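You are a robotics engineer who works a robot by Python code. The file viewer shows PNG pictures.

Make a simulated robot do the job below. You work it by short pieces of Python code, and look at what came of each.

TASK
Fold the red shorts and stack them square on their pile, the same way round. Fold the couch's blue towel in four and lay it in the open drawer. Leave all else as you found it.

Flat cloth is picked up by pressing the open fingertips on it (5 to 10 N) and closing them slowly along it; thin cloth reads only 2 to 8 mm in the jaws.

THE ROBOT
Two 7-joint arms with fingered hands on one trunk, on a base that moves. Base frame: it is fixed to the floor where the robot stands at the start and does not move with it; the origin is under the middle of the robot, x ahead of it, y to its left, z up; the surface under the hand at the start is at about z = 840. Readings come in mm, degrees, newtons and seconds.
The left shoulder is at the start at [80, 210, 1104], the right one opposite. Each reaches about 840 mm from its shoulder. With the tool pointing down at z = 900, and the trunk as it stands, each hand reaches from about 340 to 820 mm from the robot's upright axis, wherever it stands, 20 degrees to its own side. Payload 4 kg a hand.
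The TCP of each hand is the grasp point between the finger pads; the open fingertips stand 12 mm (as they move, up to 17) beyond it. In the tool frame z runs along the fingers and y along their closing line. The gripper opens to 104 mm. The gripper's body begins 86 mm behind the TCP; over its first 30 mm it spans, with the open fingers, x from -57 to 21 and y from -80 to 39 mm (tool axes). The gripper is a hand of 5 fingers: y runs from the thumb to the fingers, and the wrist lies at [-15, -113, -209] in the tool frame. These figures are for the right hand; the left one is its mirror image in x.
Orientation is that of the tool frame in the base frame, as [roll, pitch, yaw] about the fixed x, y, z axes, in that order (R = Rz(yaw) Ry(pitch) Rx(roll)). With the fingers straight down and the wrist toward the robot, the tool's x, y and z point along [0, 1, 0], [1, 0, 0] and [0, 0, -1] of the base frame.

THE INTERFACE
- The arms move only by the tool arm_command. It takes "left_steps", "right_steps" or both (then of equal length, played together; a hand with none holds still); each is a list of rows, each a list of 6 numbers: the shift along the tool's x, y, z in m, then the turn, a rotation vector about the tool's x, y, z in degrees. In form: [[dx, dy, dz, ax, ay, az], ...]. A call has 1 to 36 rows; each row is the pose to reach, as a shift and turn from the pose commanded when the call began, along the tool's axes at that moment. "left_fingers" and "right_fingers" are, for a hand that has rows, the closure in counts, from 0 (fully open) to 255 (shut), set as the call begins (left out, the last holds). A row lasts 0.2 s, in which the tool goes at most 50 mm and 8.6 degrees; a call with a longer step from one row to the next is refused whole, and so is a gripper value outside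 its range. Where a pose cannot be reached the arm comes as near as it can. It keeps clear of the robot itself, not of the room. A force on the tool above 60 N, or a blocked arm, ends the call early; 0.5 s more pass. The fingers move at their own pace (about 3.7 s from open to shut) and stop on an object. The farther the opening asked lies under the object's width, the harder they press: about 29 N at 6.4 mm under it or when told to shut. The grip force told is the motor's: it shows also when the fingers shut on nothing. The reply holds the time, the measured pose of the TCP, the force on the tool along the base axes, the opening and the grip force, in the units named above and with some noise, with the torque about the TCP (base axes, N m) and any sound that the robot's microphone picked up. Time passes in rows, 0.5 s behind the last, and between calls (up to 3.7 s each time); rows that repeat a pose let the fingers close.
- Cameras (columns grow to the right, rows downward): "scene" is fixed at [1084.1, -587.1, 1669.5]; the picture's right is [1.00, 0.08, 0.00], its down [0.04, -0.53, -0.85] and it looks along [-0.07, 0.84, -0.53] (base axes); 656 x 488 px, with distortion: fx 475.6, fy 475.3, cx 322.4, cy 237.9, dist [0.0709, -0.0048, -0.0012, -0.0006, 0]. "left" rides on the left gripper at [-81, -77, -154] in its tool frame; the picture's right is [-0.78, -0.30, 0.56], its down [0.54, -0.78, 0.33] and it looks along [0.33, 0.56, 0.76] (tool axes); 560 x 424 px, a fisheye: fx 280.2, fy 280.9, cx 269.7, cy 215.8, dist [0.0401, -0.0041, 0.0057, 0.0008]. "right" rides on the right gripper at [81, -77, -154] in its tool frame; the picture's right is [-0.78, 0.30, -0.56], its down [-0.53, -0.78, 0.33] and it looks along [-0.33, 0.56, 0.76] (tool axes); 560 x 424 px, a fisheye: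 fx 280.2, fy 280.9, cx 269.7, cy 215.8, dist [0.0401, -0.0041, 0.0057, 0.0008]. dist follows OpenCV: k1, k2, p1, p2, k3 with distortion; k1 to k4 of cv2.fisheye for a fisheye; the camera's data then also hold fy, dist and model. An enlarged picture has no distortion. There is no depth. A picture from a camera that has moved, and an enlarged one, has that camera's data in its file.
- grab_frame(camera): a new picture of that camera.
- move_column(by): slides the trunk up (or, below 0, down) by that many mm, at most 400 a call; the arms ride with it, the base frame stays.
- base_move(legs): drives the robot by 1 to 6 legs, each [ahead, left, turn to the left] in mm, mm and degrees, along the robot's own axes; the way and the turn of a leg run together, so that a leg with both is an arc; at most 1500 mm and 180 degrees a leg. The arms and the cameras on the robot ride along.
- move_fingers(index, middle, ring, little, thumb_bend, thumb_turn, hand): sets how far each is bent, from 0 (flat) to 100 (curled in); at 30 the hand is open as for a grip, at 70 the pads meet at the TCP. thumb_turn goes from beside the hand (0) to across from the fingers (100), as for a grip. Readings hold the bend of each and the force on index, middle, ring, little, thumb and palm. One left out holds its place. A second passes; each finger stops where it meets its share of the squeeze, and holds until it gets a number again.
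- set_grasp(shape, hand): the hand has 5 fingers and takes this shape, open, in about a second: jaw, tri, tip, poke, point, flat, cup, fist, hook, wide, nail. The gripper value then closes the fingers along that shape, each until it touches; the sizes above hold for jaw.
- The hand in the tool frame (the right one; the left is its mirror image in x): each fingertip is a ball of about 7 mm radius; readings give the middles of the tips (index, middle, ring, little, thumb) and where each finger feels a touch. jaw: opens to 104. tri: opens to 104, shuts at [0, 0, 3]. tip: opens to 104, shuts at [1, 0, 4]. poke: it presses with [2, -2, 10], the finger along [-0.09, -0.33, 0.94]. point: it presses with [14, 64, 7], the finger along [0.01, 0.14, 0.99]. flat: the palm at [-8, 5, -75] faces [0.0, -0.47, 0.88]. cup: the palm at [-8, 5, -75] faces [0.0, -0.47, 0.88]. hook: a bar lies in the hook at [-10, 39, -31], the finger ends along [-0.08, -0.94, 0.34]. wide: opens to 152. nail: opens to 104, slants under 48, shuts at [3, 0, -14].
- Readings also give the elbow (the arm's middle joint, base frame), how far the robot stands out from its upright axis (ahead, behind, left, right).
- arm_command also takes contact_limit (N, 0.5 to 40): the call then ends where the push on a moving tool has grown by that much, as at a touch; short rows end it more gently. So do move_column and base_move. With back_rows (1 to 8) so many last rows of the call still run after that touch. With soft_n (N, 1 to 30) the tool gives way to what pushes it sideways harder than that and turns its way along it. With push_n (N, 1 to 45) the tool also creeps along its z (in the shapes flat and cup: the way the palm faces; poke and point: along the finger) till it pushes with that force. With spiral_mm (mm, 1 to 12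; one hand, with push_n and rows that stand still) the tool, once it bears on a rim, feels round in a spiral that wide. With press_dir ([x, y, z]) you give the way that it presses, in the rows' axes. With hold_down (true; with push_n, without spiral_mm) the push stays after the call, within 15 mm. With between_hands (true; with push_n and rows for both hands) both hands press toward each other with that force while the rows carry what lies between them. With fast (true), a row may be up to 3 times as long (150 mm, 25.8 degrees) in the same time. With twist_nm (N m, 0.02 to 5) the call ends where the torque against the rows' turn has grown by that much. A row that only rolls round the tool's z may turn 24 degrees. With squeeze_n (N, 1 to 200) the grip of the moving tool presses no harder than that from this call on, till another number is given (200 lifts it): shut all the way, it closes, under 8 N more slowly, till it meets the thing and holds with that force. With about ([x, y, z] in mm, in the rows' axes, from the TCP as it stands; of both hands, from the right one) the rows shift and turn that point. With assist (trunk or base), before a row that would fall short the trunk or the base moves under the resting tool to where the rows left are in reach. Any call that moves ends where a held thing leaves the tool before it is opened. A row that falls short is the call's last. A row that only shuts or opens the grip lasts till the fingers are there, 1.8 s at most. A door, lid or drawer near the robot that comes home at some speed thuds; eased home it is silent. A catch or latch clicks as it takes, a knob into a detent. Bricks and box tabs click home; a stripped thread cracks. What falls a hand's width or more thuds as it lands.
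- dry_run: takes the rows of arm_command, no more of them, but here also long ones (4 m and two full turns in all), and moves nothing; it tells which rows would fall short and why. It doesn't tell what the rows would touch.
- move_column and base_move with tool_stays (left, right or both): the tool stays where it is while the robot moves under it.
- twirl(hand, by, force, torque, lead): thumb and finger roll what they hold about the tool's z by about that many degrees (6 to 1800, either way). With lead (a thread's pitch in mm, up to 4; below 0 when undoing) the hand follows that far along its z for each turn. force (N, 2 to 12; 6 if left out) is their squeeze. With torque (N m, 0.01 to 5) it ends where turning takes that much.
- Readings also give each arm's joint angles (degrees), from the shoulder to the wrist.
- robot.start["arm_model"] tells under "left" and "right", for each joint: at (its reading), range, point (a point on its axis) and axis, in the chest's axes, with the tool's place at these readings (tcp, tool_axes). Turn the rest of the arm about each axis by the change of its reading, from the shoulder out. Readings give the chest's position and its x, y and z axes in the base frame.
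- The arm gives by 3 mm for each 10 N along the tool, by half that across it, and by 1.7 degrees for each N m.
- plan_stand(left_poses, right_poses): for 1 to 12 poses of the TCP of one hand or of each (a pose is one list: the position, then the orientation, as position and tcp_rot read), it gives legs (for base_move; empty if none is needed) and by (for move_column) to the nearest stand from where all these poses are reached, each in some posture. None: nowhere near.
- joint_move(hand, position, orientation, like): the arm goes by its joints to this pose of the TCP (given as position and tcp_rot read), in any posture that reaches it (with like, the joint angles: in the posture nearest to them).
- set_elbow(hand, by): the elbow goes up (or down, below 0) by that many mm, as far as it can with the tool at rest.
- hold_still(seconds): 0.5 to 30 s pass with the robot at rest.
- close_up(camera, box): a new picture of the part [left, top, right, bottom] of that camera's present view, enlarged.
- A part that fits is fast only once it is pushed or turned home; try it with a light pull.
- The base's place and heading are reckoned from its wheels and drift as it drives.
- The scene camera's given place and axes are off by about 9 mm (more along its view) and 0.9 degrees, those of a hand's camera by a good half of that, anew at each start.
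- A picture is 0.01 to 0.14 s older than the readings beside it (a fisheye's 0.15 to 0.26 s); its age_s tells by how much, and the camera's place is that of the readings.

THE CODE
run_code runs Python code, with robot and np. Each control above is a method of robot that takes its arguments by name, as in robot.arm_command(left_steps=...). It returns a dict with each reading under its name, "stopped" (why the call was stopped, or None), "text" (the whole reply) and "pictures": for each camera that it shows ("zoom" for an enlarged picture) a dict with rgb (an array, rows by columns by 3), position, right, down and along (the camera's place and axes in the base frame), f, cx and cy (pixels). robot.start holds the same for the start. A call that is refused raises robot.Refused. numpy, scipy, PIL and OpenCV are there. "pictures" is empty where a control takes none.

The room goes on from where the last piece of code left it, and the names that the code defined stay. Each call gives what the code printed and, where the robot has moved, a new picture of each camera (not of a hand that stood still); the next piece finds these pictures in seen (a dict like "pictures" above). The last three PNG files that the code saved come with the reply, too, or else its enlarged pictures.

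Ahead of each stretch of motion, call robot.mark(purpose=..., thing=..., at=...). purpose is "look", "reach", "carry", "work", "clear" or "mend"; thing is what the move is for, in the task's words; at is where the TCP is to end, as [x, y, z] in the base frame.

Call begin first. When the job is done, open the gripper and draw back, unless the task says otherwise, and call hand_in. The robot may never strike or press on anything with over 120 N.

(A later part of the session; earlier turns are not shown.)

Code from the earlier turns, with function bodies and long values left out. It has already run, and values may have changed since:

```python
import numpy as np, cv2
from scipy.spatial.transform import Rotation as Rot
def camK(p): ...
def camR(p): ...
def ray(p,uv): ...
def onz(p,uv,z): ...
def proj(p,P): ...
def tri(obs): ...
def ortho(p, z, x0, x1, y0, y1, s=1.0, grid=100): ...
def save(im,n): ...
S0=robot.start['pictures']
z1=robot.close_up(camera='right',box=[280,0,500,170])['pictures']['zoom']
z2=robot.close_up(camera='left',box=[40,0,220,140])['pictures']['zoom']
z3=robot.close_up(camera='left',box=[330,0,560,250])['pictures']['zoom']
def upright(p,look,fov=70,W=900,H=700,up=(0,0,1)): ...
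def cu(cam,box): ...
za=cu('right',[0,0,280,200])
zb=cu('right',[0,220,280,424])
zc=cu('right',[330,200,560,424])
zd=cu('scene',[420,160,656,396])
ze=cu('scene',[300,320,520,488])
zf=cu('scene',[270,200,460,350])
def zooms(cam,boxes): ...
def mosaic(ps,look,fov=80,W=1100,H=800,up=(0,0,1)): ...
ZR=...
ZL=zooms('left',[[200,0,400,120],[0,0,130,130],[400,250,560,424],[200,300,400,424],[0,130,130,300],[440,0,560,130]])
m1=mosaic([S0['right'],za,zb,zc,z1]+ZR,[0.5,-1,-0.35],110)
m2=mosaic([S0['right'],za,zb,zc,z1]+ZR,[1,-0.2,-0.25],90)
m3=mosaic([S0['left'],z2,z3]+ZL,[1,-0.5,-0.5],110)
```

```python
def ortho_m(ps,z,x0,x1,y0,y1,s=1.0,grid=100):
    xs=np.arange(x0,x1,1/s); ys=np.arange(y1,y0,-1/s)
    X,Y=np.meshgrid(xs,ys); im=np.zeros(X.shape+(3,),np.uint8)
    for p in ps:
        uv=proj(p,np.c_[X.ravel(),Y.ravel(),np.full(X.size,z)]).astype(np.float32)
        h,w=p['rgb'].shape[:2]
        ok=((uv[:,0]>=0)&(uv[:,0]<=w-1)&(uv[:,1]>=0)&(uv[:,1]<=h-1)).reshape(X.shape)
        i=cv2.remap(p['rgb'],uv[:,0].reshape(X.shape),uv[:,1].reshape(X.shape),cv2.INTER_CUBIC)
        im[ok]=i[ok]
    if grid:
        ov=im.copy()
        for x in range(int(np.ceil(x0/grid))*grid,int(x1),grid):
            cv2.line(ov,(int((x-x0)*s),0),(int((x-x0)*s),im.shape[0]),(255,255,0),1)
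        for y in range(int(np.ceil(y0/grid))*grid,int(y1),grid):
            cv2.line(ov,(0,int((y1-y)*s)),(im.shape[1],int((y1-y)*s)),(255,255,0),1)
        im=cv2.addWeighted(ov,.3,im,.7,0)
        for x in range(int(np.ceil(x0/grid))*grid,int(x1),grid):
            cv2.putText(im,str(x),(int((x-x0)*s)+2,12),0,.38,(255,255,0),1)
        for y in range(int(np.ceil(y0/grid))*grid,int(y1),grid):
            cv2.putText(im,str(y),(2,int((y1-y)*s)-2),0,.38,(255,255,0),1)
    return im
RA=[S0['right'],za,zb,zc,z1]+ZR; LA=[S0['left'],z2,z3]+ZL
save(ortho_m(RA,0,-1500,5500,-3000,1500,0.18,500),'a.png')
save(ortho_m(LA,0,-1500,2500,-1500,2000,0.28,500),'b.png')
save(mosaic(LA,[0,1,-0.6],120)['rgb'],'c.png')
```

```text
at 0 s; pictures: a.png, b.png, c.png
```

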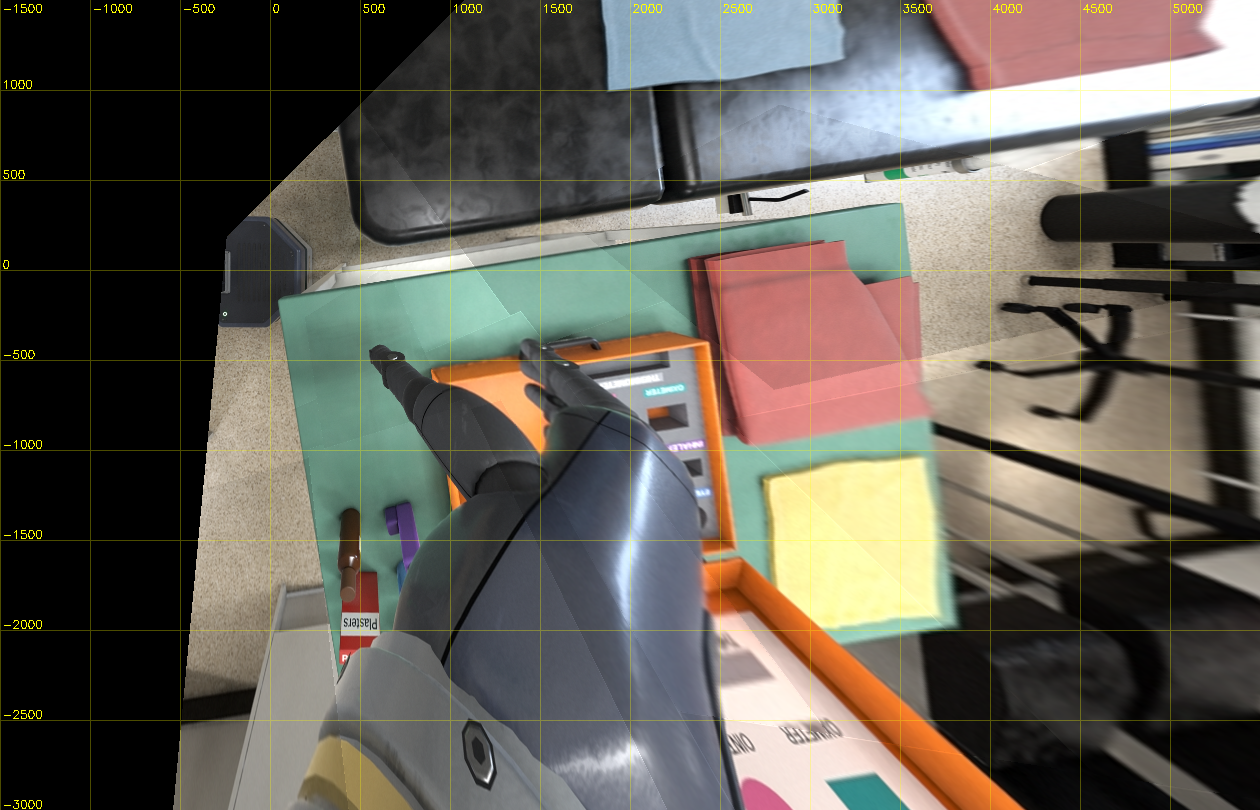

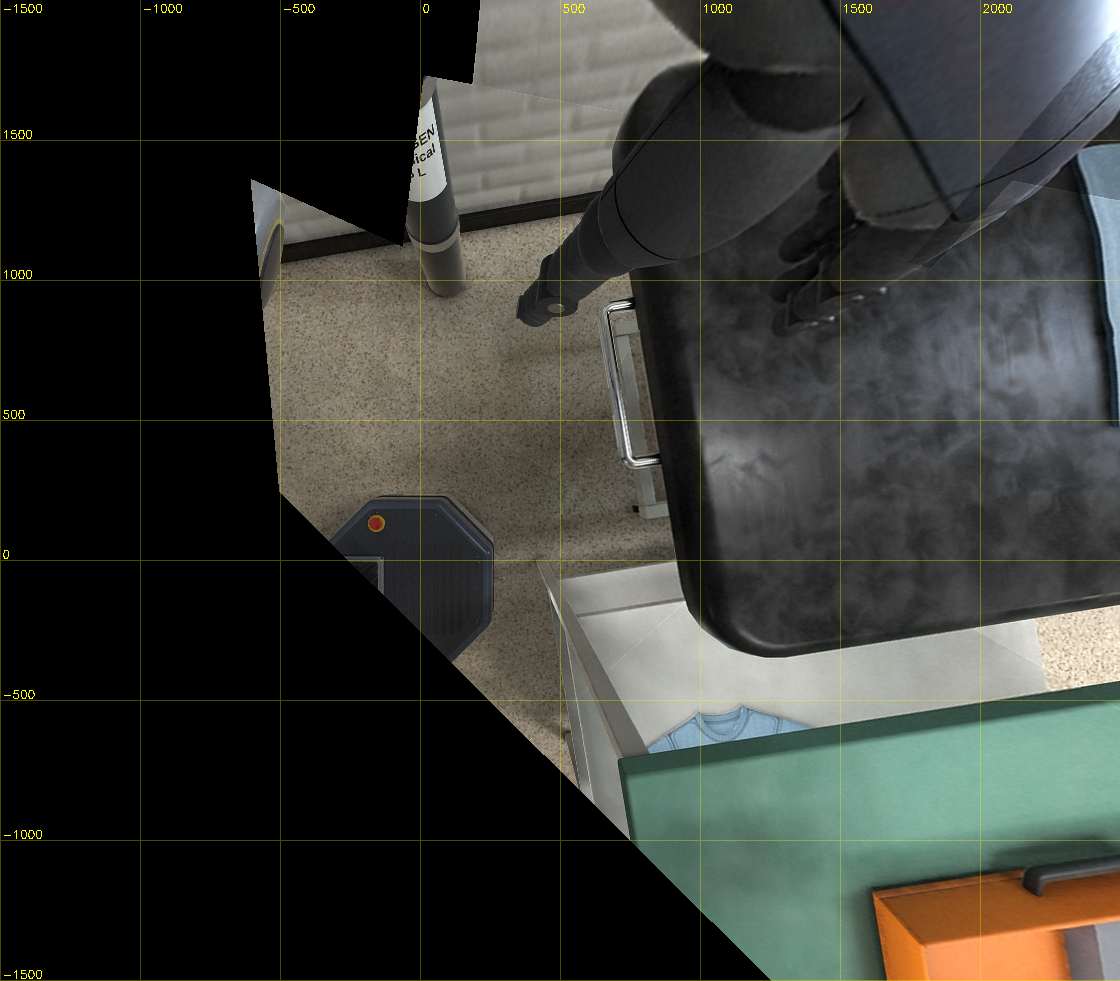

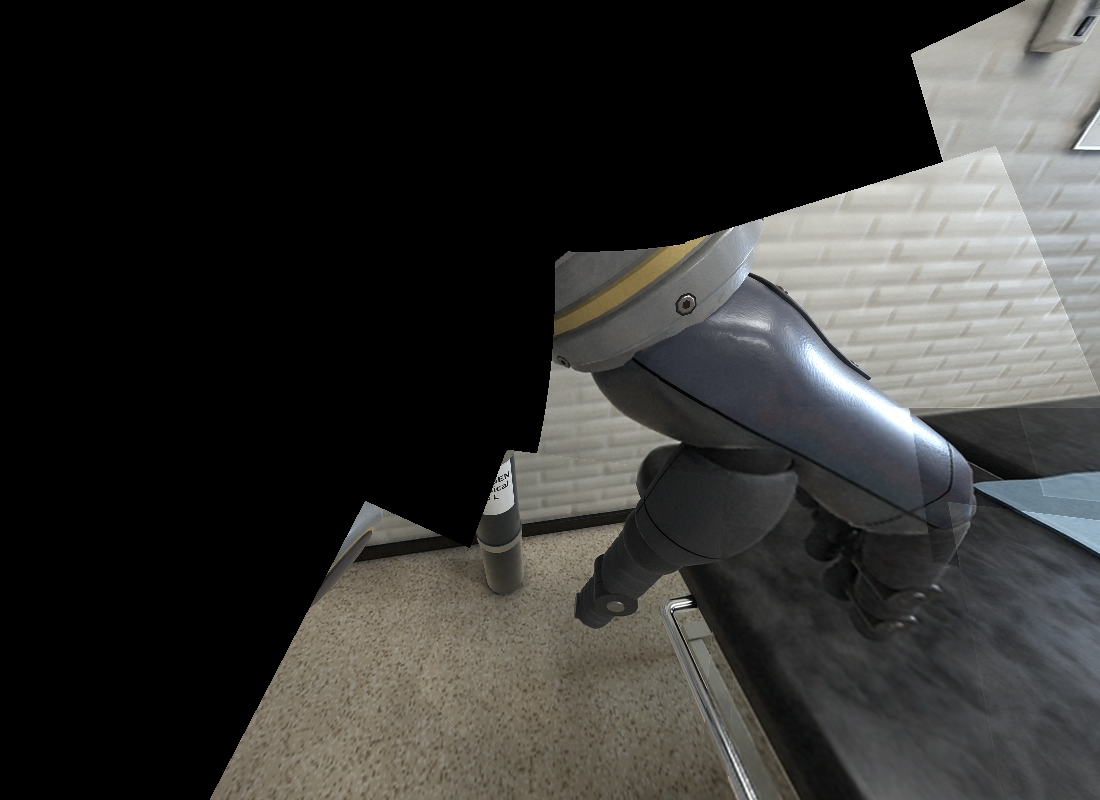

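```python
from scipy.optimize import least_squares
from scipy.interpolate import CubicSpline, PchipInterpolator
from scipy.spatial.transform import Slerp
AM=robot.start['arm_model']
def fk(hand,q):
    m=AM[hand]; R=np.eye(3); t=np.zeros(3); pts=[]
    for i in range(7):
        a=np.array(m['axis'][i]); a=a/np.linalg.norm(a); p=np.array(m['point'][i])
        pts.append(R@p+t)
        Ri=Rot.from_rotvec(a*np.radians(q[i]-m['at'][i])).as_matrix()
        t=R@(p-Ri@p)+t; R=R@Ri
    return R@np.array(m['tcp'])+t, R@np.array(m['tool_axes']).T, np.array(pts)
for h in ('left','right'):
    P=np.array(AM[h]['point']); print(h,np.linalg.norm(P[3]-P[1]),np.linalg.norm(P[5]-P[3]),np.linalg.norm(P[6]-P[5]),np.linalg.norm(np.array(AM[h]['tcp'])-P[5]))
ST=dict(robot.start)
def upd(r):
    for k,v in r.items():
        if k not in('pictures','text'): ST[k]=v
    return r
def pose(h): return np.array(ST[h+'_position'],float), Rot.from_euler('xyz',ST[h+'_tcp_rot'],degrees=True)
def toolR(yaw,tilt=0,side=0):
    # fingers down; yaw = direction thumb->fingers in base frame; tilt>0 leans the fingertips forward
    base=Rot.from_matrix(np.array([[0,1,0],[1,0,0],[0,0,-1.]]).T)
    return Rot.from_euler('z',yaw,degrees=True)*Rot.from_euler('y',-tilt,degrees=True)*Rot.from_euler('x',side,degrees=True)*base
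def rows(h,poses,start=None):
    p0,R0=start or pose(h)
    return [list(map(float,np.r_[R0.inv().apply(np.array(p)-p0)/1000,np.degrees((R0.inv()*R).as_rotvec())])) for p,R in poses]
def path(h,wps,n=None,step=40,astep=7,ease=True,start=None):
    p0,R0=start or pose(h)
    P=np.array([p0]+[w[0] for w in wps],float); Rs=Rot.concatenate([R0]+[w[1] for w in wps])
    seg=[max(np.linalg.norm(P[i+1]-P[i])/step,np.degrees((Rs[i].inv()*Rs[i+1]).magnitude())/astep,1e-3) for i in range(len(P)-1)]
    s=np.r_[0,np.cumsum(seg)]
    if n is None: n=int(np.ceil(s[-1]*(1.15 if ease else 1)))+(1 if ease else 0)
    t=np.arange(1,n+1)/n
    if ease: t=0.75*t+0.25*(0.5-0.5*np.cos(np.pi*t))
    t=np.clip(t*s[-1],0,s[-1])
    f=PchipInterpolator(s,P); sl=Slerp(s,Rs)
    return [(f(x),sl(x)) for x in t]
def both(wl,wr,**k):
    n=k.pop('n',None) or max(len(path('left',wl,**k)),len(path('right',wr,**k)))
    return dict(left_steps=rows('left',path('left',wl,n=n,**k)),right_steps=rows('right',path('right',wr,n=n,**k)))
def show(r,keys=None):
    print('stopped:',r.get('stopped'))
    for k in keys or ['clock','left_position','left_tcp_rot','left_contact_force','left_width','left_elbow','right_position','right_tcp_rot','right_contact_force','right_width','right_elbow','robot x, y, heading','chest position','stands out']:
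        if k in r: print(' ',k,r[k])
kw=both([((400,230,1080),toolR(-10))],[((400,-230,1080),toolR(10))])
r=robot.dry_run(**kw); print(r['text']); print(r.keys())
```

```text
left 300.608898737213 300.67820007443174 70.08145261051602 238.4849890454324
right 300.6425618570997 300.6417303036955 70.02092544375574 238.55406095893656
left hand would fall short: row 2, 3, 4, 5, 6, 7, 8, 9, 10, 11 (row 2: joint 2, 3, 6 at its end (1 is at the shoulder); short by 9.0 mm and 0.0 degrees; another posture of the arm reaches the last pose; with assist the robot looks for a place from which the rows are in reach)
left fingertips at the last pose, as now bent (base frame): [[455.0, 213.0, 1078.0], [459.0, 229.0, 1077.0], [463.0, 246.0, 1081.0], [462.0, 261.0, 1100.0], [341.0, 239.0, 1079.0]]
right fingertips at the last pose, as now bent (base frame): [[455.0, -215.0, 1077.0], [459.0, -232.0, 1076.0], [462.0, -249.0, 1080.0], [463.0, -264.0, 1099.0], [341.0, -242.0, 1078.0]]
dict_keys(['stopped', 'text', 'left hand would fall short', 'left fingertips at the last pose, as now bent (base frame)', 'right fingertips at the last pose, as now bent (base frame)', 'pictures'])
at 0 s; pictures: scene
```

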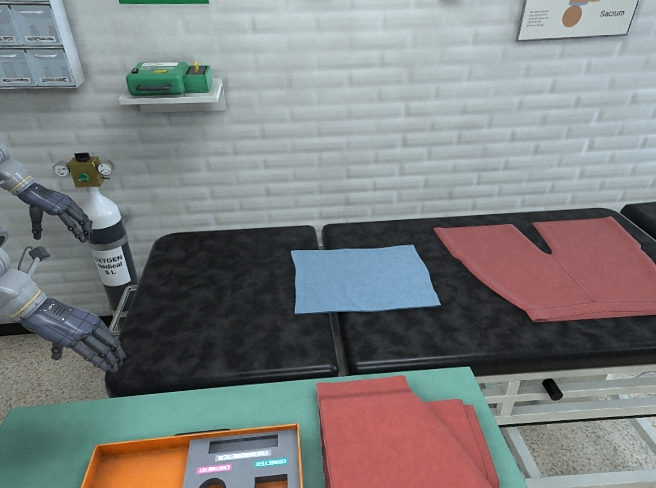

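```python
RNG=np.array(AM['left']['range'])
def chest(st=None):
    st=st or ST
    return np.array(st['chest position'],float), np.array(st['chest axes'],float).T
def mkchest(x,y,hd,z): return np.array([x,y,z],float), Rot.from_euler('z',hd,degrees=True).as_matrix()
def ik(h,p,R,q0,ch=None,wq=0.02,wm=0.0):
    c,C=ch or chest()
    pc=C.T@(np.array(p,float)-c); Rc=C.T@R.as_matrix()
    q0=np.clip(np.array(q0,float),RNG[:,0]+1.01,RNG[:,1]-1.01)
    def f(q):
        t,Rr,_=fk(h,q)
        return np.r_[t-pc,np.degrees(Rot.from_matrix(Rc.T@Rr).as_rotvec())*4,wq*(q-q0),wm*((q-RNG.mean(1))/(RNG[:,1]-RNG[:,0])*2)**4]
    s=least_squares(f,q0,bounds=(RNG[:,0]+1,RNG[:,1]-1),max_nfev=60)
    e=f(s.x); pts=fk(h,s.x)[2]@C.T+c
    return dict(q=s.x.round(1),err=round(float(np.linalg.norm(e[:6])),1),elbow=pts[3].round(),wrist=pts[5].round(),margin=round(float(np.min(np.minimum(s.x-RNG[:,0],RNG[:,1]-s.x))),1))
rs=np.random.RandomState(0)
for tgt in [(430,230,1000),(600,250,830)]:
  sols=[]
  for i in range(40):
    q0=rs.uniform(RNG[:,0],RNG[:,1])*0.8
    s=ik('left',tgt,toolR(0),q0)
    if s['err']<2: sols.append(s)
  sols.sort(key=lambda s:-s['margin'])
  print(tgt)
  for s in sols[:14]: print(s)
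print(fk('left',ST['right_joint angles'])[0],fk('right',ST['right_joint angles'])[0])
```

```text
(430, 230, 1000)
{'q': array([  64.6,   87.7,  -61. ,  120.9, -107.3,   94. , -129.5]), 'err': 0.0, 'elbow': array([ 193.,  488., 1082.]), 'wrist': array([ 317.,  245., 1209.]), 'margin': 21.0}
{'q': array([-49.9,  91.8,  63.6, 120.9, 110. ,  98.1, 115.1]), 'err': 0.0, 'elbow': array([ 260.,  -31., 1105.]), 'wrist': array([ 317.,  245., 1209.]), 'margin': 16.9}
{'q': array([-45.3,  83.4,  58. , 120.9, 116.2, 106.9, 118.9]), 'err': 0.0, 'elbow': array([ 277.,  -13., 1060.]), 'wrist': array([ 317.,  245., 1209.]), 'margin': 8.1}
{'q': array([ -44.4,   82.1,   57. ,  120.9,  -62.6, -108.3,  -60.3]), 'err': 0.0, 'elbow': array([ 279.,   -9., 1052.]), 'wrist': array([ 317.,  245., 1209.]), 'margin': 6.7}
{'q': array([  55.7,   74.6,  -50.6,  120.9,   62.5, -108.6,   44.4]), 'err': 0.0, 'elbow': array([ 228.,  455., 1012.]), 'wrist': array([ 317.,  245., 1209.]), 'margin': 6.4}
{'q': array([ -43.8,   81.2,   56.3,  120.9,  -61.8, -109.3,  -59.8]), 'err': 0.0, 'elbow': array([ 281.,   -6., 1047.]), 'wrist': array([ 317.,  245., 1209.]), 'margin': 5.7}
{'q': array([-43.3,  80.5,  55.7, 120.9, 118.7, 110. , 120.6]), 'err': 0.0, 'elbow': array([ 282.,   -4., 1044.]), 'wrist': array([ 317.,  245., 1209.]), 'margin': 5.0}
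{'q': array([  51.9,   70.5,  -46.4,  120.9,   58.4, -113.3,   41.5]), 'err': 0.0, 'elbow': array([240., 438., 991.]), 'wrist': array([ 317.,  245., 1209.]), 'margin': 1.7}
{'q': array([ -40.6,   76.7,   52.6,  120.9,  -57.7, -114. ,  -56.8]), 'err': 0.0, 'elbow': array([ 289.,   10., 1024.]), 'wrist': array([ 317.,  245., 1209.]), 'margin': 1.0}
{'q': array([-60.7, 123. ,  79.5, 120.9,  91.6,  65.9, 109. ]), 'err': 0.0, 'elbow': array([ 187.,  -21., 1265.]), 'wrist': array([ 317.,  245., 1209.]), 'margin': 1.0}
{'q': array([  51.3,   69.9,  -45.7,  120.9,   57.7, -114. ,   41. ]), 'err': 0.1, 'elbow': array([242., 435., 988.]), 'wrist': array([ 317.,  245., 1209.]), 'margin': 1.0}
{'q': array([  51.3,   69.9,  -45.7,  120.9,   57.7, -114. ,   41. ]), 'err': 0.0, 'elbow': array([242., 435., 988.]), 'wrist': array([ 317.,  245., 1209.]), 'margin': 1.0}
{'q': array([  51.3,   69.9,  -45.7,  120.9,   57.7, -114. ,   41. ]), 'err': 0.1, 'elbow': array([242., 435., 988.]), 'wrist': array([ 317.,  245., 1209.]), 'margin': 1.0}
{'q': array([  51.3,   69.9,  -45.7,  120.9,   57.7, -114. ,   41. ]), 'err': 0.0, 'elbow': array([242., 435., 988.]), 'wrist': array([ 317.,  245., 1209.]), 'margin': 1.0}
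(600, 250, 830)
{'q': array([ 50.3,  70.4, -81.9,  85. ,  49. , -64.9,  35.8]), 'err': 0.0, 'elbow': array([ 245.,  439., 1001.]), 'wrist': array([ 487.,  265., 1039.]), 'margin': 50.1}
{'q': array([ 47.1,  59.4, -68. ,  85. ,  39.6, -72.9,  27. ]), 'err': 0.0, 'elbow': array([240., 409., 945.]), 'wrist': array([ 486.,  265., 1039.]), 'margin': 42.1}
{'q': array([-33.9,  65.6,  76.1,  85. , -37.5, -74.4, -46.9]), 'err': 0.1, 'elbow': array([294.,  43., 976.]), 'wrist': array([ 487.,  265., 1039.]), 'margin': 40.6}
{'q': array([ 44.9,  55.5, -62.1,  85. ,  35.8, -75.6,  23.5]), 'err': 0.0, 'elbow': array([239., 393., 927.]), 'wrist': array([ 487.,  265., 1039.]), 'margin': 39.4}
{'q': array([-34.7,  86.8,  99.8,  85. , 125.3,  59.1, 117.2]), 'err': 0.0, 'elbow': array([ 315.,   23., 1091.]), 'wrist': array([ 487.,  265., 1039.]), 'margin': 37.2}
{'q': array([-31.5,  59.1,  67.4,  85. , -31.4, -78.3, -41. ]), 'err': 0.0, 'elbow': array([286.,  62., 944.]), 'wrist': array([ 487.,  265., 1039.]), 'margin': 36.7}
{'q': array([ 40.2,  49.8, -51.7,  85. ,  29.7, -79.3,  17.6]), 'err': 0.0, 'elbow': array([239., 364., 901.]), 'wrist': array([ 487.,  265., 1039.]), 'margin': 35.7}
{'q': array([ 40.2,  49.7, -51.7,  85. ,  29.6, -79.3,  17.6]), 'err': 0.1, 'elbow': array([239., 364., 901.]), 'wrist': array([ 487.,  265., 1039.]), 'margin': 35.7}
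{'q': array([-35.3,  81.7,  94.3,  85. , 129.2,  63.1, 120.7]), 'err': 0.0, 'elbow': array([ 311.,   22., 1062.]), 'wrist': array([ 487.,  265., 1039.]), 'margin': 34.8}
{'q': array([-28.3,  53.8,  59.3,  85. , -25.9, -81.1, -35.8]), 'err': 0.0, 'elbow': array([280.,  83., 919.]), 'wrist': array([ 486.,  265., 1039.]), 'margin': 33.9}
{'q': array([-22.4,  47.7,  47.2,  85. , -18.5, -84. , -28.7]), 'err': 0.0, 'elbow': array([271., 115., 892.]), 'wrist': array([ 486.,  265., 1039.]), 'margin': 31.0}
{'q': array([ 26.7,  41.6, -28.4,  85. ,  17.5, -84.3,   5.9]), 'err': 0.0, 'elbow': array([242., 302., 868.]), 'wrist': array([ 487.,  265., 1039.]), 'margin': 30.7}
{'q': array([ 25.6,  41.2, -26.7,  85. ,  16.7, -84.5,   5.2]), 'err': 0.0, 'elbow': array([242., 298., 867.]), 'wrist': array([ 487.,  265., 1039.]), 'margin': 30.5}
{'q': array([-15.1,  43.2,  34.5,  85. , -11.5, -85.8, -22. ]), 'err': 0.0, 'elbow': array([264., 149., 874.]), 'wrist': array([ 487.,  265., 1039.]), 'margin': 29.2}
[ 586.93020908  -29.82972422 -102.69447152] [ 587.01785636   26.25483154 -102.60436797]
at 0 s; pictures: none, as the robot has not moved
```

```python
c,C=chest()
for h,tgt,R in (('left',(450,200,1000),toolR(-5,20)),('right',(450,-200,1000),toolR(5,20))):
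  for q0 in ([40,50,-40,110,30,-95,20],[50,60,-50,110,45,-95,35]):
    s=ik(h,tgt,R,q0); print(h,s)
  qa=np.array(ST[h+'_joint angles']); qb=s['q']
  for t in np.linspace(0,1,9):
    p,Rr,pts=fk(h,qa+(qb-qa)*t); print('   ',(p+c).round(),(pts[3]+c).round(),(pts[5]+c).round())
print(toolR(-5,20).as_euler('xyz',degrees=True),toolR(0,20).as_matrix())
```

```text
left {'q': array([  42.8,   48. ,  -38.9,  133.1,   31.3, -105.4,   24.7]), 'err': 0.0, 'elbow': array([228., 363., 892.]), 'wrist': array([ 274.,  230., 1158.]), 'margin': 9.6}
left {'q': array([ 54.8,  57.9, -52.2, 133.1,  39.6, -97.5,  36.1]), 'err': 0.0, 'elbow': array([210., 421., 934.]), 'wrist': array([ 274.,  230., 1158.]), 'margin': 13.9}
    [ 336.  409. 1017.] [ 71. 479. 971.] [ 222.  424. 1225.]
    [277. 389. 884.] [ -5. 421. 908.] [ 219.  445. 1108.]
    [248. 302. 807.] [-36. 339. 859.] [ 210.  419. 1011.]
    [273. 200. 799.] [-18. 259. 825.] [226. 363. 966.]
    [333. 130. 849.] [ 42. 208. 807.] [261. 315. 982.]
    [392. 105. 926.] [121. 203. 807.] [ 290.  288. 1041.]
    [428. 112. 993.] [192. 248. 828.] [ 294.  270. 1110.]
    [ 446.  141. 1020.] [227. 330. 872.] [ 283.  249. 1156.]
    [ 450.  200. 1001.] [210. 422. 936.] [ 274.  230. 1159.]
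right {'q': array([  42.8,   48. ,  -38.9,  133.1,   31.3, -105.5,   24.7]), 'err': 0.0, 'elbow': array([ 228., -363.,  892.]), 'wrist': array([ 274., -231., 1158.]), 'margin': 9.5}
right {'q': array([ 54.8,  57.9, -52.2, 133.1,  39.6, -97.5,  36.1]), 'err': 0.0, 'elbow': array([ 210., -421.,  934.]), 'wrist': array([ 274., -231., 1158.]), 'margin': 13.9}
    [ 589.   28. 1002.] [274. -12. 989.] [ 475.   13. 1211.]
    [ 620.  -41. 1049.] [310. -62. 980.] [ 470.  -56. 1234.]
    [ 629.  -99. 1090.] [ 334. -119.  972.] [ 451. -110. 1249.]
    [ 622. -143. 1119.] [ 344. -179.  964.] [ 424. -149. 1252.]
    [ 603. -173. 1130.] [ 341. -239.  957.] [ 395. -176. 1246.]
    [ 577. -189. 1121.] [ 324. -296.  951.] [ 366. -196. 1231.]
    [ 544. -198. 1093.] [ 295. -347.  945.] [ 336. -210. 1209.]
    [ 503. -201. 1051.] [ 257. -389.  939.] [ 306. -222. 1184.]
    [ 450. -200. 1001.] [ 210. -421.  934.] [ 274. -231. 1158.]
[160.   0.  85.] [[ 0.          0.93969262  0.34202014]
 [ 1.          0.          0.        ]
 [ 0.          0.34202014 -0.93969262]]
at 0 s; pictures: none, as the robot has not moved
```

```python
def rpy(R): return [float(a) for a in R.as_euler('xyz',degrees=True)]
robot.mark(purpose='reach',thing='red shorts',at=[470,200,1000])
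for h,tgt,R in (('left',(470,200,1000),toolR(-5,20)),('right',(470,-200,1000),toolR(5,20))):
    robot.mark(purpose='reach',thing='red shorts',at=list(tgt))
    s=ik(h,tgt,R,[45,52,-44,125,34,-100,28]); print(s)
    r=upd(robot.joint_move(hand=h,position=list(tgt),orientation=rpy(R),like=[float(a) for a in s['q']]))
    print(r['text'])
```

```text
{'q': array([  46. ,   51.7,  -44.3,  129.2,   33.1, -100.2,   27.7]), 'err': 0.0, 'elbow': array([227., 382., 907.]), 'wrist': array([ 294.,  230., 1158.]), 'margin': 14.8}
Traceback (most recent call last):
  File "code11", line 7, in <module>
    r=upd(robot.joint_move(hand=h,position=list(tgt),orientation=rpy(R),like=[float(a) for a in s['q']]))
          ~~~~~~~~~~~~~~~~^^^^^^^^^^^^^^^^^^^^^^^^^^^^^^^^^^^^^^^^^^^^^^^^^^^^^^^^^^^^^^^^^^^^^^^^^^^^^^
Refused: it found no way there; nothing moved
at 0 s; pictures: scene
```

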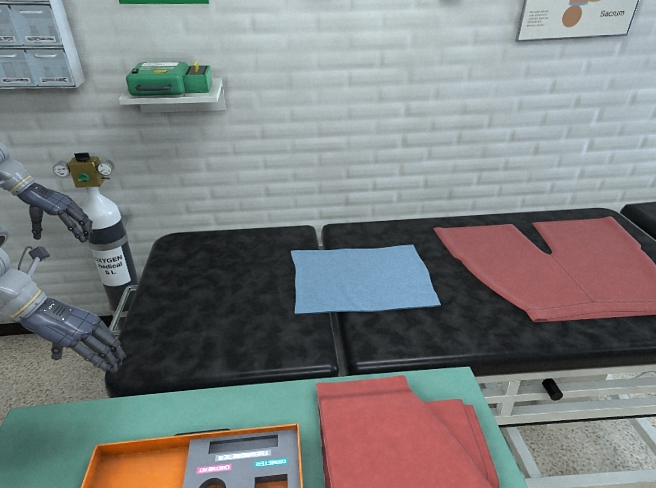

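```python
def jpath(h,qb,qa=None):
    c,C=chest(); qa=np.array(ST[h+'_joint angles']) if qa is None else qa
    P=np.array([fk(h,qa+(qb-qa)*t)[0]@C.T+c for t in np.linspace(0,1,21)])
    d=P[-1]-P[0]; u=np.clip((P-P[0])@d/(d@d),0,1)
    return P, min(P[0,2],P[-1,2])-P[:,2].min(), np.linalg.norm(P-P[0]-u[:,None]*d,axis=1).max()
res=[]
for x in (430,480,540):
 for y in (200,260):
  for z in (900,950,1000):
   for tilt in (20,35,50):
    for q0 in ([0,30,10,125,0,-90,0],[20,35,-15,125,15,-90,10],[45,52,-44,125,34,-100,28],[-20,45,35,125,-20,-90,-20]):
        s=ik('left',(x,y,z),toolR(-5,tilt),q0)
        if s['err']>2 or s['margin']<5: continue
        P,sink,dev=jpath('left',s['q']); res.append((round(sink),round(dev),x,y,z,tilt,s['q'],s['elbow']))
res.sort(key=lambda r:max(r[0]/50,r[1]/200))
for r in res[:25]: print(r)
```

```text
(62, 118, 430, 260, 900, 50, array([-53.6,  55.9, 131.3, 130.6,  48.1, -96.4, -93.2]), array([220.,  -5., 947.]))
(64, 113, 430, 260, 900, 35, array([-59. ,  43.2, 112.4, 135.6,  28.3, -89.4, -68.9]), array([173.,  20., 891.]))
(100, 160, 480, 260, 900, 50, array([-13.2, -14.6,  34. , 124.1,  52.1, -32.6, -39.7]), array([-12., 220., 818.]))
(104, 175, 430, 200, 900, 50, array([-19.9, -32.1,  20.6, 133.8,  11.9, -16.1,  -0.8]), array([-87., 263., 860.]))
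(110, 178, 430, 200, 900, 50, array([-15.6, -31.3,  18. , 133.8,  18.6, -16.8,  -8.9]), array([-88., 250., 858.]))
(113, 184, 430, 260, 900, 50, array([ 13.7, -23.5,  16.3, 130.6,  66.1, -37.5, -55.1]), array([-52., 172., 837.]))
(115, 184, 430, 200, 900, 35, array([-17.9, -15.9,  23.9, 139.1,  14.6, -52.6,  -6. ]), array([-18., 233., 821.]))
(116, 189, 430, 260, 900, 20, array([-18.9,  13.2,  46.8, 134.1,  20.5, -93.7, -25.6]), array([127., 178., 809.]))
(116, 182, 480, 200, 900, 50, array([-23.1, -18.2,  25.6, 127. ,  16.9, -23.5,  -8.1]), array([-25., 245., 825.]))
(117, 187, 480, 260, 900, 35, array([-15.9,   1.1,  40. , 127.6,  31. , -62.9, -25.8]), array([ 67., 200., 804.]))
(121, 186, 540, 260, 900, 50, array([-17.3,   0. ,  37.7, 114.6,  45.3, -37.1, -40.4]), array([ 61., 203., 804.]))
(123, 195, 430, 200, 900, 20, array([-26.8,   7.8,  34.9, 137.3,   8.3, -88. , -11.1]), array([ 96., 189., 805.]))
(124, 202, 430, 260, 900, 35, array([  9.7,  -9.5,  19.6, 135.6,  38.3, -62.2, -28.5]), array([ 14., 192., 812.]))
(125, 190, 430, 200, 900, 50, array([ -3.2, -29.8,  10. , 133.8,  33.7, -19.7, -27.7]), array([-86., 216., 854.]))
(125, 197, 480, 260, 900, 50, array([  6.1, -12.4,  17.9, 124.1,  53.8, -36.6, -45. ]), array([ -2., 195., 815.]))
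(126, 168, 430, 260, 950, 50, array([ -4.6, -18.4,  34.1, 137.3,  53.5, -42.7, -34.6]), array([-31., 208., 825.]))
(128, 196, 480, 200, 900, 35, array([-23.2,  -2.9,  29.5, 130.6,  13.4, -56.9,  -9.6]), array([ 46., 214., 806.]))
(135, 223, 430, 260, 900, 20, array([  8.3,   9.7,  17.5, 134.1,  23.5, -91.3, -19.8]), array([112., 208., 805.]))
(135, 200, 540, 200, 900, 50, array([-24.6,  -3.3,  29.8, 117.1,  21.7, -28.8, -18.1]), array([ 45., 215., 806.]))
(136, 212, 430, 200, 900, 35, array([ -1.1, -14.6,   9.3, 139.1,  16.3, -53.8, -11.6]), array([-15., 208., 819.]))
(136, 224, 430, 260, 900, 50, array([ 34. , -22.2,   1.2, 130.6,  66.2, -44.8, -60. ]), array([-29., 136., 834.]))
(136, 204, 480, 200, 900, 50, array([ -8.2, -16.6,  13.7, 127. ,  24.4, -25.2, -18.9]), array([-24., 220., 822.]))
(137, 187, 430, 260, 950, 35, array([-14. ,   5.2,  46.2, 139.7,  34.1, -79.9, -24.1]), array([ 90., 193., 804.]))
(138, 179, 430, 200, 950, 50, array([-17.7, -24.3,  23.2, 141.1,  17.6, -31.4,  -6.1]), array([-56., 245., 839.]))
(138, 217, 480, 260, 900, 20, array([-20.7,  22.5,  45.9, 124.8,  13.2, -91.3, -29. ]), array([170., 161., 822.]))
at 0 s; pictures: none, as the robot has not moved
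```

```python
h,tgt,R='right',(470,-200,1000),toolR(5,25)
robot.mark(purpose='reach',thing='red shorts',at=list(tgt))
s=ik(h,tgt,R,[45,52,-44,125,34,-100,28]); print(s,jpath(h,s['q'])[1:])
r=upd(robot.joint_move(hand=h,position=list(tgt),orientation=rpy(R),like=[float(a) for a in s['q']]))
print(r['text'])
h,tgt,R='left',(470,200,1000),toolR(-5,25)
robot.mark(purpose='reach',thing='red shorts',at=list(tgt))
s=ik(h,tgt,R,[45,52,-44,125,34,-100,28]); print(s,jpath(h,s['q'])[1:])
try:
    r=upd(robot.joint_move(hand=h,position=list(tgt),orientation=rpy(R),like=[float(a) for a in s['q']]))
    print(r['text'])
except robot.Refused as e: print(e)
```

```text
{'q': array([ 48.7,  46.7, -46.5, 132.5,  28.6, -94.9,  25.7]), 'err': 0.0, 'elbow': array([ 207., -376.,  889.]), 'wrist': array([ 281., -232., 1142.]), 'margin': 14.5} (np.float64(0.0), np.float64(142.3184940297166))
clock: 5.1
left_position: [337.9, 410.0, 1013.9]
left_tcp_rot: [-179.9, 0.2, 90.1]
left_contact_force: [-0.8, 0.5, -0.5]
left_moment: [-0.02, -0.14, 0.01]
left_width: 103.6
left_gripper_force: 0.1
left_shape: jaw
left_bend: [30.0, 30.0, 30.0, 30.0, 30.0, 97.0]
left_finger forces: [0.0, 0.1, 0.0, 0.1, 0.0, 0.0]
left_fingertips: [[-5.6, 58.4, 3.4], [11.0, 59.7, 3.8], [27.8, 59.7, 0.3], [43.9, 57.5, -19.1], [0.5, -59.6, 2.4]]
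left_joint angles: [-90.7, -66.5, 144.4, 115.9, 78.6, -111.1, 7.3]
left_elbow: [71.0, 479.0, 970.0]
right_position: [469.9, -200.1, 1000.1]
right_tcp_rot: [155.1, 0.0, 94.8]
right_contact_force: [0.3, -0.8, 0.6]
right_moment: [-0.09, -0.09, -0.02]
right_width: 103.6
right_gripper_force: 0.1
right_shape: jaw
right_bend: [30.0, 30.0, 30.0, 30.0, 30.0, 97.0]
right_finger forces: [0.1, 0.0, 0.0, 0.0, 0.0, 0.0]
right_fingertips: [[5.8, 58.3, 2.8], [-11.4, 59.1, 4.5], [-28.9, 59.1, -0.1], [-43.6, 56.8, -18.6], [-0.1, -59.4, 2.5]]
right_joint angles: [73.4, 97.3, -81.3, 132.7, 44.9, -60.5, 70.6]
right_elbow: [146.0, -501.0, 1140.0]
trunk travel left (down, up): [-479.0, 361.0]
robot x, y, heading: [3.5, 0.6, -0.1]
stands out: [540.0, 270.0, 540.0, 570.0]
chest position: [1.6, 0.3, 1104.1]
chest axes: [[1.0, 0.0, -0.0015], [0.0, 1.0, -0.0003], [0.0015, 0.0003, 1.0]]
{'q': array([ 48.9,  46.5, -46.4, 132.2,  28.8, -94.6,  25.3]), 'err': 0.0, 'elbow': array([205., 375., 888.]), 'wrist': array([ 281.,  232., 1142.]), 'margin': 14.8} (np.float64(223.2807204045365), np.float64(282.1509573036359))
it found no way there; nothing moved
at 5 s; pictures: scene, right
```

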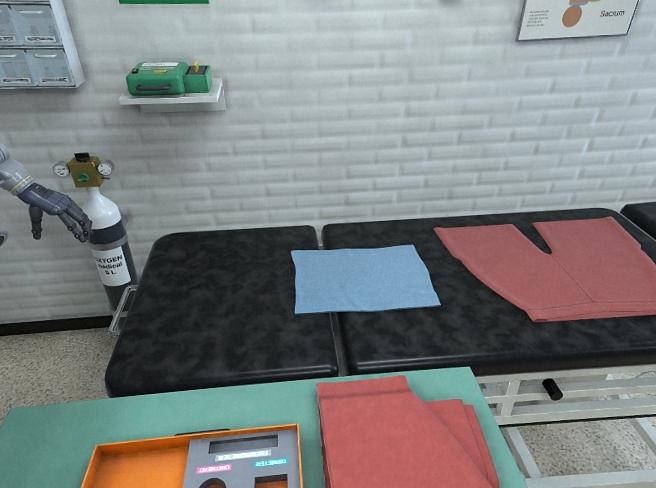

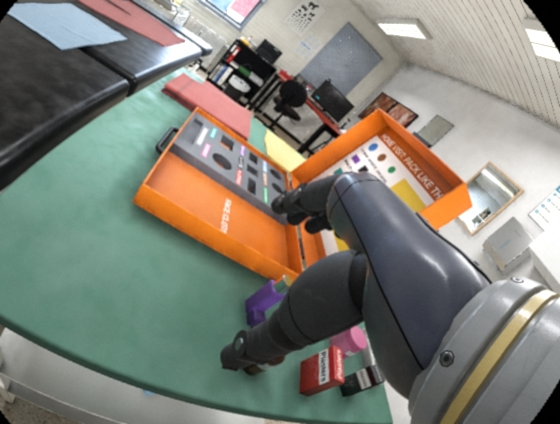

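```python
res=[]
for x in (450,560,650):
 for y in (200,330):
  for z in (900,1000,1100):
   for tilt in (25,50,75):
    for q0 in ([20,35,-15,125,15,-90,10],[73,97,-81,133,45,-60,71],[60,120,-100,110,60,-40,70],[-45,80,70,110,-40,-80,-50],[-45,100,100,110,110,60,110]):
        s=ik('left',(x,y,z),toolR(-5,tilt),q0)
        if s['err']>2 or s['margin']<5: continue
        P,sink,dev=jpath('left',s['q']); res.append((round(sink),round(dev),x,y,z,tilt,s['q'],s['elbow']))
res.sort(key=lambda r:max(r[0]/50,r[1]/200))
for r in res[:25]: print(r)
print()
for r in [r for r in res if r[6][0]>0 and r[6][1]>20][:15]: print(r)
```

```text
(35, 92, 450, 200, 1100, 25, array([-67.7, 115.2,  59.6, 127.6, 111.5,  78.8, 103.1]), array([ 168.,  -54., 1222.]))
(62, 115, 450, 200, 900, 50, array([ -65. ,   69.6,  134.4,  131.1,   44.1,  -85.4, -105. ]), array([ 187.,  -57., 1012.]))
(73, 136, 560, 200, 1100, 25, array([-56. , 118. ,  78.2, 107.4, 117.4,  64.7, 107.1]), array([ 212.,  -24., 1242.]))
(80, 146, 450, 200, 1000, 25, array([-62.9, 105.6,  83.7, 136.2, 137.4,  76.4,  89.4]), array([ 193.,  -59., 1183.]))
(98, 146, 450, 200, 900, 25, array([-66.6,  62.6, 100.4, 134.8,  -4.6, -81.2, -71. ]), array([168., -45., 969.]))
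(100, 154, 560, 200, 900, 50, array([-62.2,  57.6, 109.5, 113.3,  35.2, -62.7, -91.4]), array([183., -27., 949.]))
(105, 329, 450, 330, 900, 25, array([ 101.4,   89.5, -106.6,  124.1,   32.7,  -22.9,   54.3]), array([1.000e+00, 4.980e+02, 1.108e+03]))
(106, 339, 450, 330, 900, 25, array([ 100.7,   91.7, -107.8,  124.1,   29.1,  -21.7,   59.5]), array([   5.,  499., 1120.]))
(110, 188, 450, 330, 900, 50, array([ -25.5,   59.8,  117.8,  120.6,   34.8, -109.3,  -96.5]), array([310.,  79., 962.]))
(114, 214, 560, 330, 900, 75, array([  25.1,    3.5,    7.3,   90.4,  119.4,  -40.4, -111. ]), array([ 79., 206., 804.]))
(115, 274, 450, 200, 900, 25, array([  73.9,   88.5, -110. ,  134.8,    9.9,  -55.7,   86.9]), array([ 144.,  502., 1104.]))
(119, 230, 450, 200, 900, 25, array([  77.3,   78.1, -105.8,  134.8,   12.3,  -57.9,   74.1]), array([ 125.,  500., 1049.]))
(121, 330, 560, 330, 900, 25, array([  79.7,   87.9, -102.1,  104.6,   39. ,  -25.6,   52.9]), array([ 114.,  507., 1098.]))
(121, 356, 560, 330, 900, 25, array([  78.5,   92.8, -106.1,  104.6,   33.8,  -22.6,   62.9]), array([ 120.,  505., 1125.]))
(123, 231, 450, 200, 900, 75, array([ -6.9, -28.3,  10. , 113.1,  -9.9,  27.8,  15.9]), array([-80., 224., 850.]))
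(126, 303, 560, 200, 900, 25, array([  59.8,   91. , -105.4,  112.7,   19.9,  -46.7,   83.8]), array([ 213.,  477., 1116.]))
(131, 153, 560, 200, 1000, 25, array([-52.9, 105.3,  91.3, 113.6, 138.8,  64.3,  95.7]), array([ 238.,  -35., 1184.]))
(132, 206, 560, 200, 900, 75, array([ -44.8,   70.5,  134.4,   98.2,   57.1,  -93.8, -128.8]), array([ 273.,   -4., 1017.]))
(134, 254, 450, 330, 900, 75, array([  62.9,  -13.7,  -11.8,  104.7,  112.4,  -58.6, -102.5]), array([ 35., 130., 818.]))
(135, 233, 450, 330, 900, 50, array([ 42.3,  -7.2,   5.5, 120.6,  70.6, -57.6, -59.5]), array([ 38., 169., 809.]))
(135, 251, 560, 200, 900, 25, array([ 62.1,  80.1, -98.1, 112.7,  21.6, -50.7,  69.8]), array([ 200.,  479., 1056.]))
(135, 415, 650, 330, 900, 25, array([  62. ,   95.6, -109.5,   84.8,   43.6,  -17. ,   60.4]), array([ 203.,  480., 1141.]))
(138, 206, 450, 330, 900, 25, array([ -25.7,   63.2,   93.3,  124.1,   -1.8, -105.8,  -84.4]), array([312.,  74., 970.]))
(138, 372, 650, 330, 900, 25, array([  63.8,   88.8, -101.7,   84.8,   49.4,  -22.2,   46.1]), array([ 194.,  486., 1103.]))
(142, 213, 450, 200, 900, 50, array([  6.4, -23.4,   3.3, 131.1,  36.4, -24.9, -33.1]), array([-57., 192., 837.]))

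(105, 329, 450, 330, 900, 25, array([ 101.4,   89.5, -106.6,  124.1,   32.7,  -22.9,   54.3]), array([1.000e+00, 4.980e+02, 1.108e+03]))
(106, 339, 450, 330, 900, 25, array([ 100.7,   91.7, -107.8,  124.1,   29.1,  -21.7,   59.5]), array([   5.,  499., 1120.]))
(115, 274, 450, 200, 900, 25, array([  73.9,   88.5, -110. ,  134.8,    9.9,  -55.7,   86.9]), array([ 144.,  502., 1104.]))
(119, 230, 450, 200, 900, 25, array([  77.3,   78.1, -105.8,  134.8,   12.3,  -57.9,   74.1]), array([ 125.,  500., 1049.]))
(121, 330, 560, 330, 900, 25, array([  79.7,   87.9, -102.1,  104.6,   39. ,  -25.6,   52.9]), array([ 114.,  507., 1098.]))
(121, 356, 560, 330, 900, 25, array([  78.5,   92.8, -106.1,  104.6,   33.8,  -22.6,   62.9]), array([ 120.,  505., 1125.]))
(126, 303, 560, 200, 900, 25, array([  59.8,   91. , -105.4,  112.7,   19.9,  -46.7,   83.8]), array([ 213.,  477., 1116.]))
(135, 251, 560, 200, 900, 25, array([ 62.1,  80.1, -98.1, 112.7,  21.6, -50.7,  69.8]), array([ 200.,  479., 1056.]))
(135, 415, 650, 330, 900, 25, array([  62. ,   95.6, -109.5,   84.8,   43.6,  -17. ,   60.4]), array([ 203.,  480., 1141.]))
(138, 372, 650, 330, 900, 25, array([  63.8,   88.8, -101.7,   84.8,   49.4,  -22.2,   46.1]), array([ 194.,  486., 1103.]))
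(145, 344, 650, 200, 900, 25, array([  48.3,   92.1, -105.1,   92.2,   28. ,  -37.7,   78.3]), array([ 264.,  445., 1121.]))
(153, 295, 650, 200, 900, 25, array([ 50.1,  81.9, -95.2,  92.2,  28.8, -42.6,  64.2]), array([ 254.,  449., 1064.]))
(168, 222, 450, 330, 1100, 25, array([101.3, 102.1, -62.2, 118.1,  92.9, -49.2,  23.8]), array([   4.,  494., 1159.]))
(169, 303, 450, 200, 1000, 25, array([ 78.3, 113. , -86.5, 136.2,  43.8, -49.5,  84.7]), array([ 116.,  483., 1221.]))
(172, 227, 450, 200, 1100, 25, array([ 76.5, 106.1, -56.4, 127.7,  72.8, -68.5,  59.1]), array([ 131.,  495., 1178.]))
at 5 s; pictures: none, as the robot has not moved
```

```python
def dry(**kw):
    r=robot.dry_run(**kw); t=[l for l in r['text'].split('\n') if 'fingertips' not in l]; return ' | '.join(t)
for mid in [(400,260,950,70),(400,230,1000,70),(380,260,980,80),(420,260,950,60),(350,260,930,70),(400,300,950,50),(420,230,920,50)]:
    w=[(mid[:3],toolR(-5,mid[3])),((650,200,950),toolR(0,30)),((700,100,850),toolR(0,10))]
    ps=path('left',w[:1]); ps2=path('left',w[1:],start=w[0])
    print(mid,len(ps),len(ps2),dry(left_steps=rows('left',ps+ps2)))
```

```text
(400, 260, 950, 70) 13 13 every row is in reach
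(400, 230, 1000, 70) 13 13 left hand would fall short: row 8, 9, 10, 11, 12, 13, 14, 15, 16, 18, 19, 20, 21, 22, 23, 24, 25, 26 (row 8: the arm would meet the robot's body; short by 15.0 mm and 5.0 degrees; another posture of the arm reaches the last pose; with assist the robot looks for a place from which the rows are in reach)
(380, 260, 980, 80) 15 14 every row is in reach
(420, 260, 950, 60) 11 13 every row is in reach
(350, 260, 930, 70) 13 15 left hand would fall short: row 11, 12, 13 (row 11: joint 3, 6 at its end (1 is at the shoulder); short by 3.0 mm and 1.0 degrees; another posture of the arm reaches the last pose; with assist the robot looks for a place from which the rows are in reach)
(400, 300, 950, 50) 10 14 every row is in reach
(420, 230, 920, 50) 10 13 every row is in reach
at 5 s; pictures: scene
```

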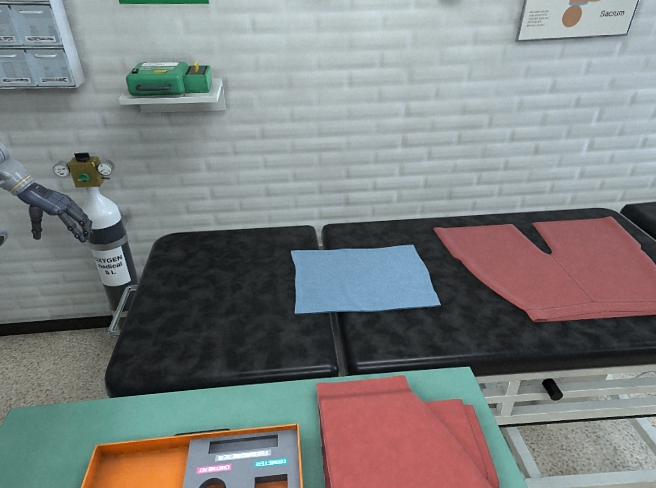

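```python
for mid in [(420,270,1000,60),(420,270,980,60),(420,260,950,60)]:
    w=[(mid[:3],toolR(-5,mid[3])),((650,200,950),toolR(0,30)),((700,100,850),toolR(0,10)),((500,0,950),toolR(-20,10))]
    ps=path('left',w[:1]); ps2=path('left',w[1:],start=w[0])
    d=dry(left_steps=rows('left',ps+ps2)); print(mid,len(ps),len(ps2),d)
    if d.startswith('every'): break
if d.startswith('every'):
    robot.mark(purpose='reach',thing='red shorts',at=list(mid[:3]))
    r=upd(robot.arm_command(left_steps=rows('left',ps))); print(r['text'])
```

```text
(420, 270, 1000, 60) 11 20 every row is in reach
clock: 7.8
left_position: [420.1, 268.9, 1000.1]
left_tcp_rot: [120.1, 0.0, 84.8]
left_contact_force: [-1.1, 0.2, -0.3]
left_moment: [0.24, 0.03, 0.23]
left_width: 103.6
left_gripper_force: 0.0
left_shape: jaw
left_bend: [30.0, 30.0, 30.0, 30.0, 30.0, 97.0]
left_finger forces: [0.1, 0.0, 0.0, 0.0, 0.0, 0.1]
left_fingertips: [[-5.6, 58.4, 3.4], [11.0, 59.7, 3.8], [27.8, 59.7, 0.3], [43.9, 57.5, -19.1], [0.5, -59.6, 2.4]]
left_joint angles: [-67.5, 30.1, 124.9, 139.3, 64.0, -78.2, -62.8]
left_elbow: [126.0, 55.0, 851.1]
right_position: [469.8, -201.1, 999.9]
right_tcp_rot: [155.2, -0.1, 94.8]
right_contact_force: [0.2, -0.4, 0.6]
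right_moment: [0.11, -0.09, 0.02]
right_width: 103.6
right_gripper_force: 0.2
right_shape: jaw
right_bend: [30.0, 30.0, 30.0, 30.0, 30.0, 97.0]
right_finger forces: [0.1, 0.1, 0.0, 0.0, 0.1, 0.0]
right_fingertips: [[5.8, 58.3, 2.8], [-11.4, 59.1, 4.5], [-28.9, 59.1, -0.1], [-43.6, 56.8, -18.6], [-0.1, -59.4, 2.5]]
right_joint angles: [73.3, 97.3, -81.4, 132.8, 44.8, -60.5, 70.7]
right_elbow: [146.0, -501.0, 1140.0]
left joints allow a turn about the tool's z of: [140.0, -20.0]
trunk travel left (down, up): [-479.0, 361.0]
robot x, y, heading: [3.5, 0.6, -0.1]
stands out: [540.0, 270.0, 360.0, 570.0]
chest position: [1.7, -0.9, 1104.4]
chest axes: [[1.0, 0.0, -0.0016], [0.0, 1.0, 0.0008], [0.0016, -0.0008, 1.0]]
at 8 s; pictures: scene, left
```

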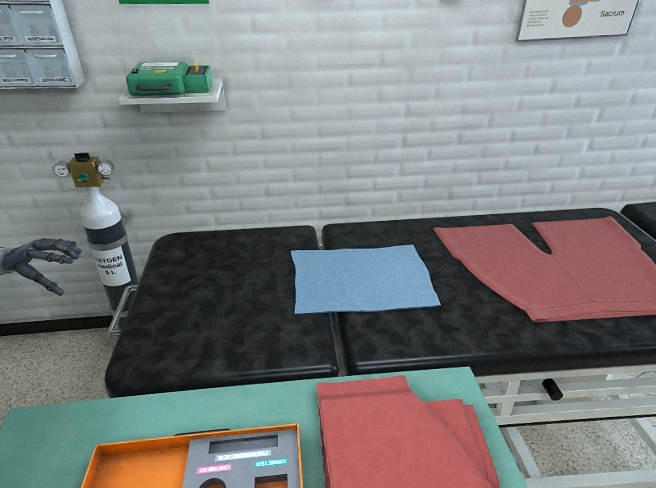

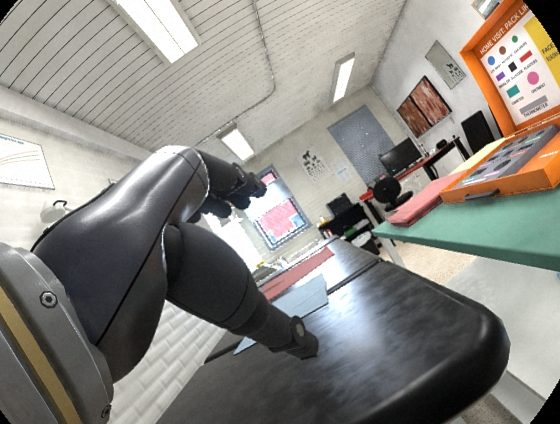

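```python
def pano(cam,boxes=None):
    base=robot.grab_frame(camera=cam)['pictures'][cam]
    boxes=boxes or [[0,0,200,160],[180,0,380,160],[360,0,560,160],[0,130,200,290],[180,130,380,290],[360,130,560,290],[0,264,200,424],[180,264,380,424],[360,264,560,424]]
    return [base]+[cu(cam,b) for b in boxes]
R1=pano('right')
m=mosaic(R1,[0.5,-1,-0.4],120); save(m['rgb'],'a.png')
save(ortho_m(R1,840,200,1600,-900,300,0.7),'b.png')
save(ortho_m(R1,0,-1000,2500,-2500,500,0.3,250),'c.png')
```

```text
at 8 s; pictures: a.png, b.png, c.png
```

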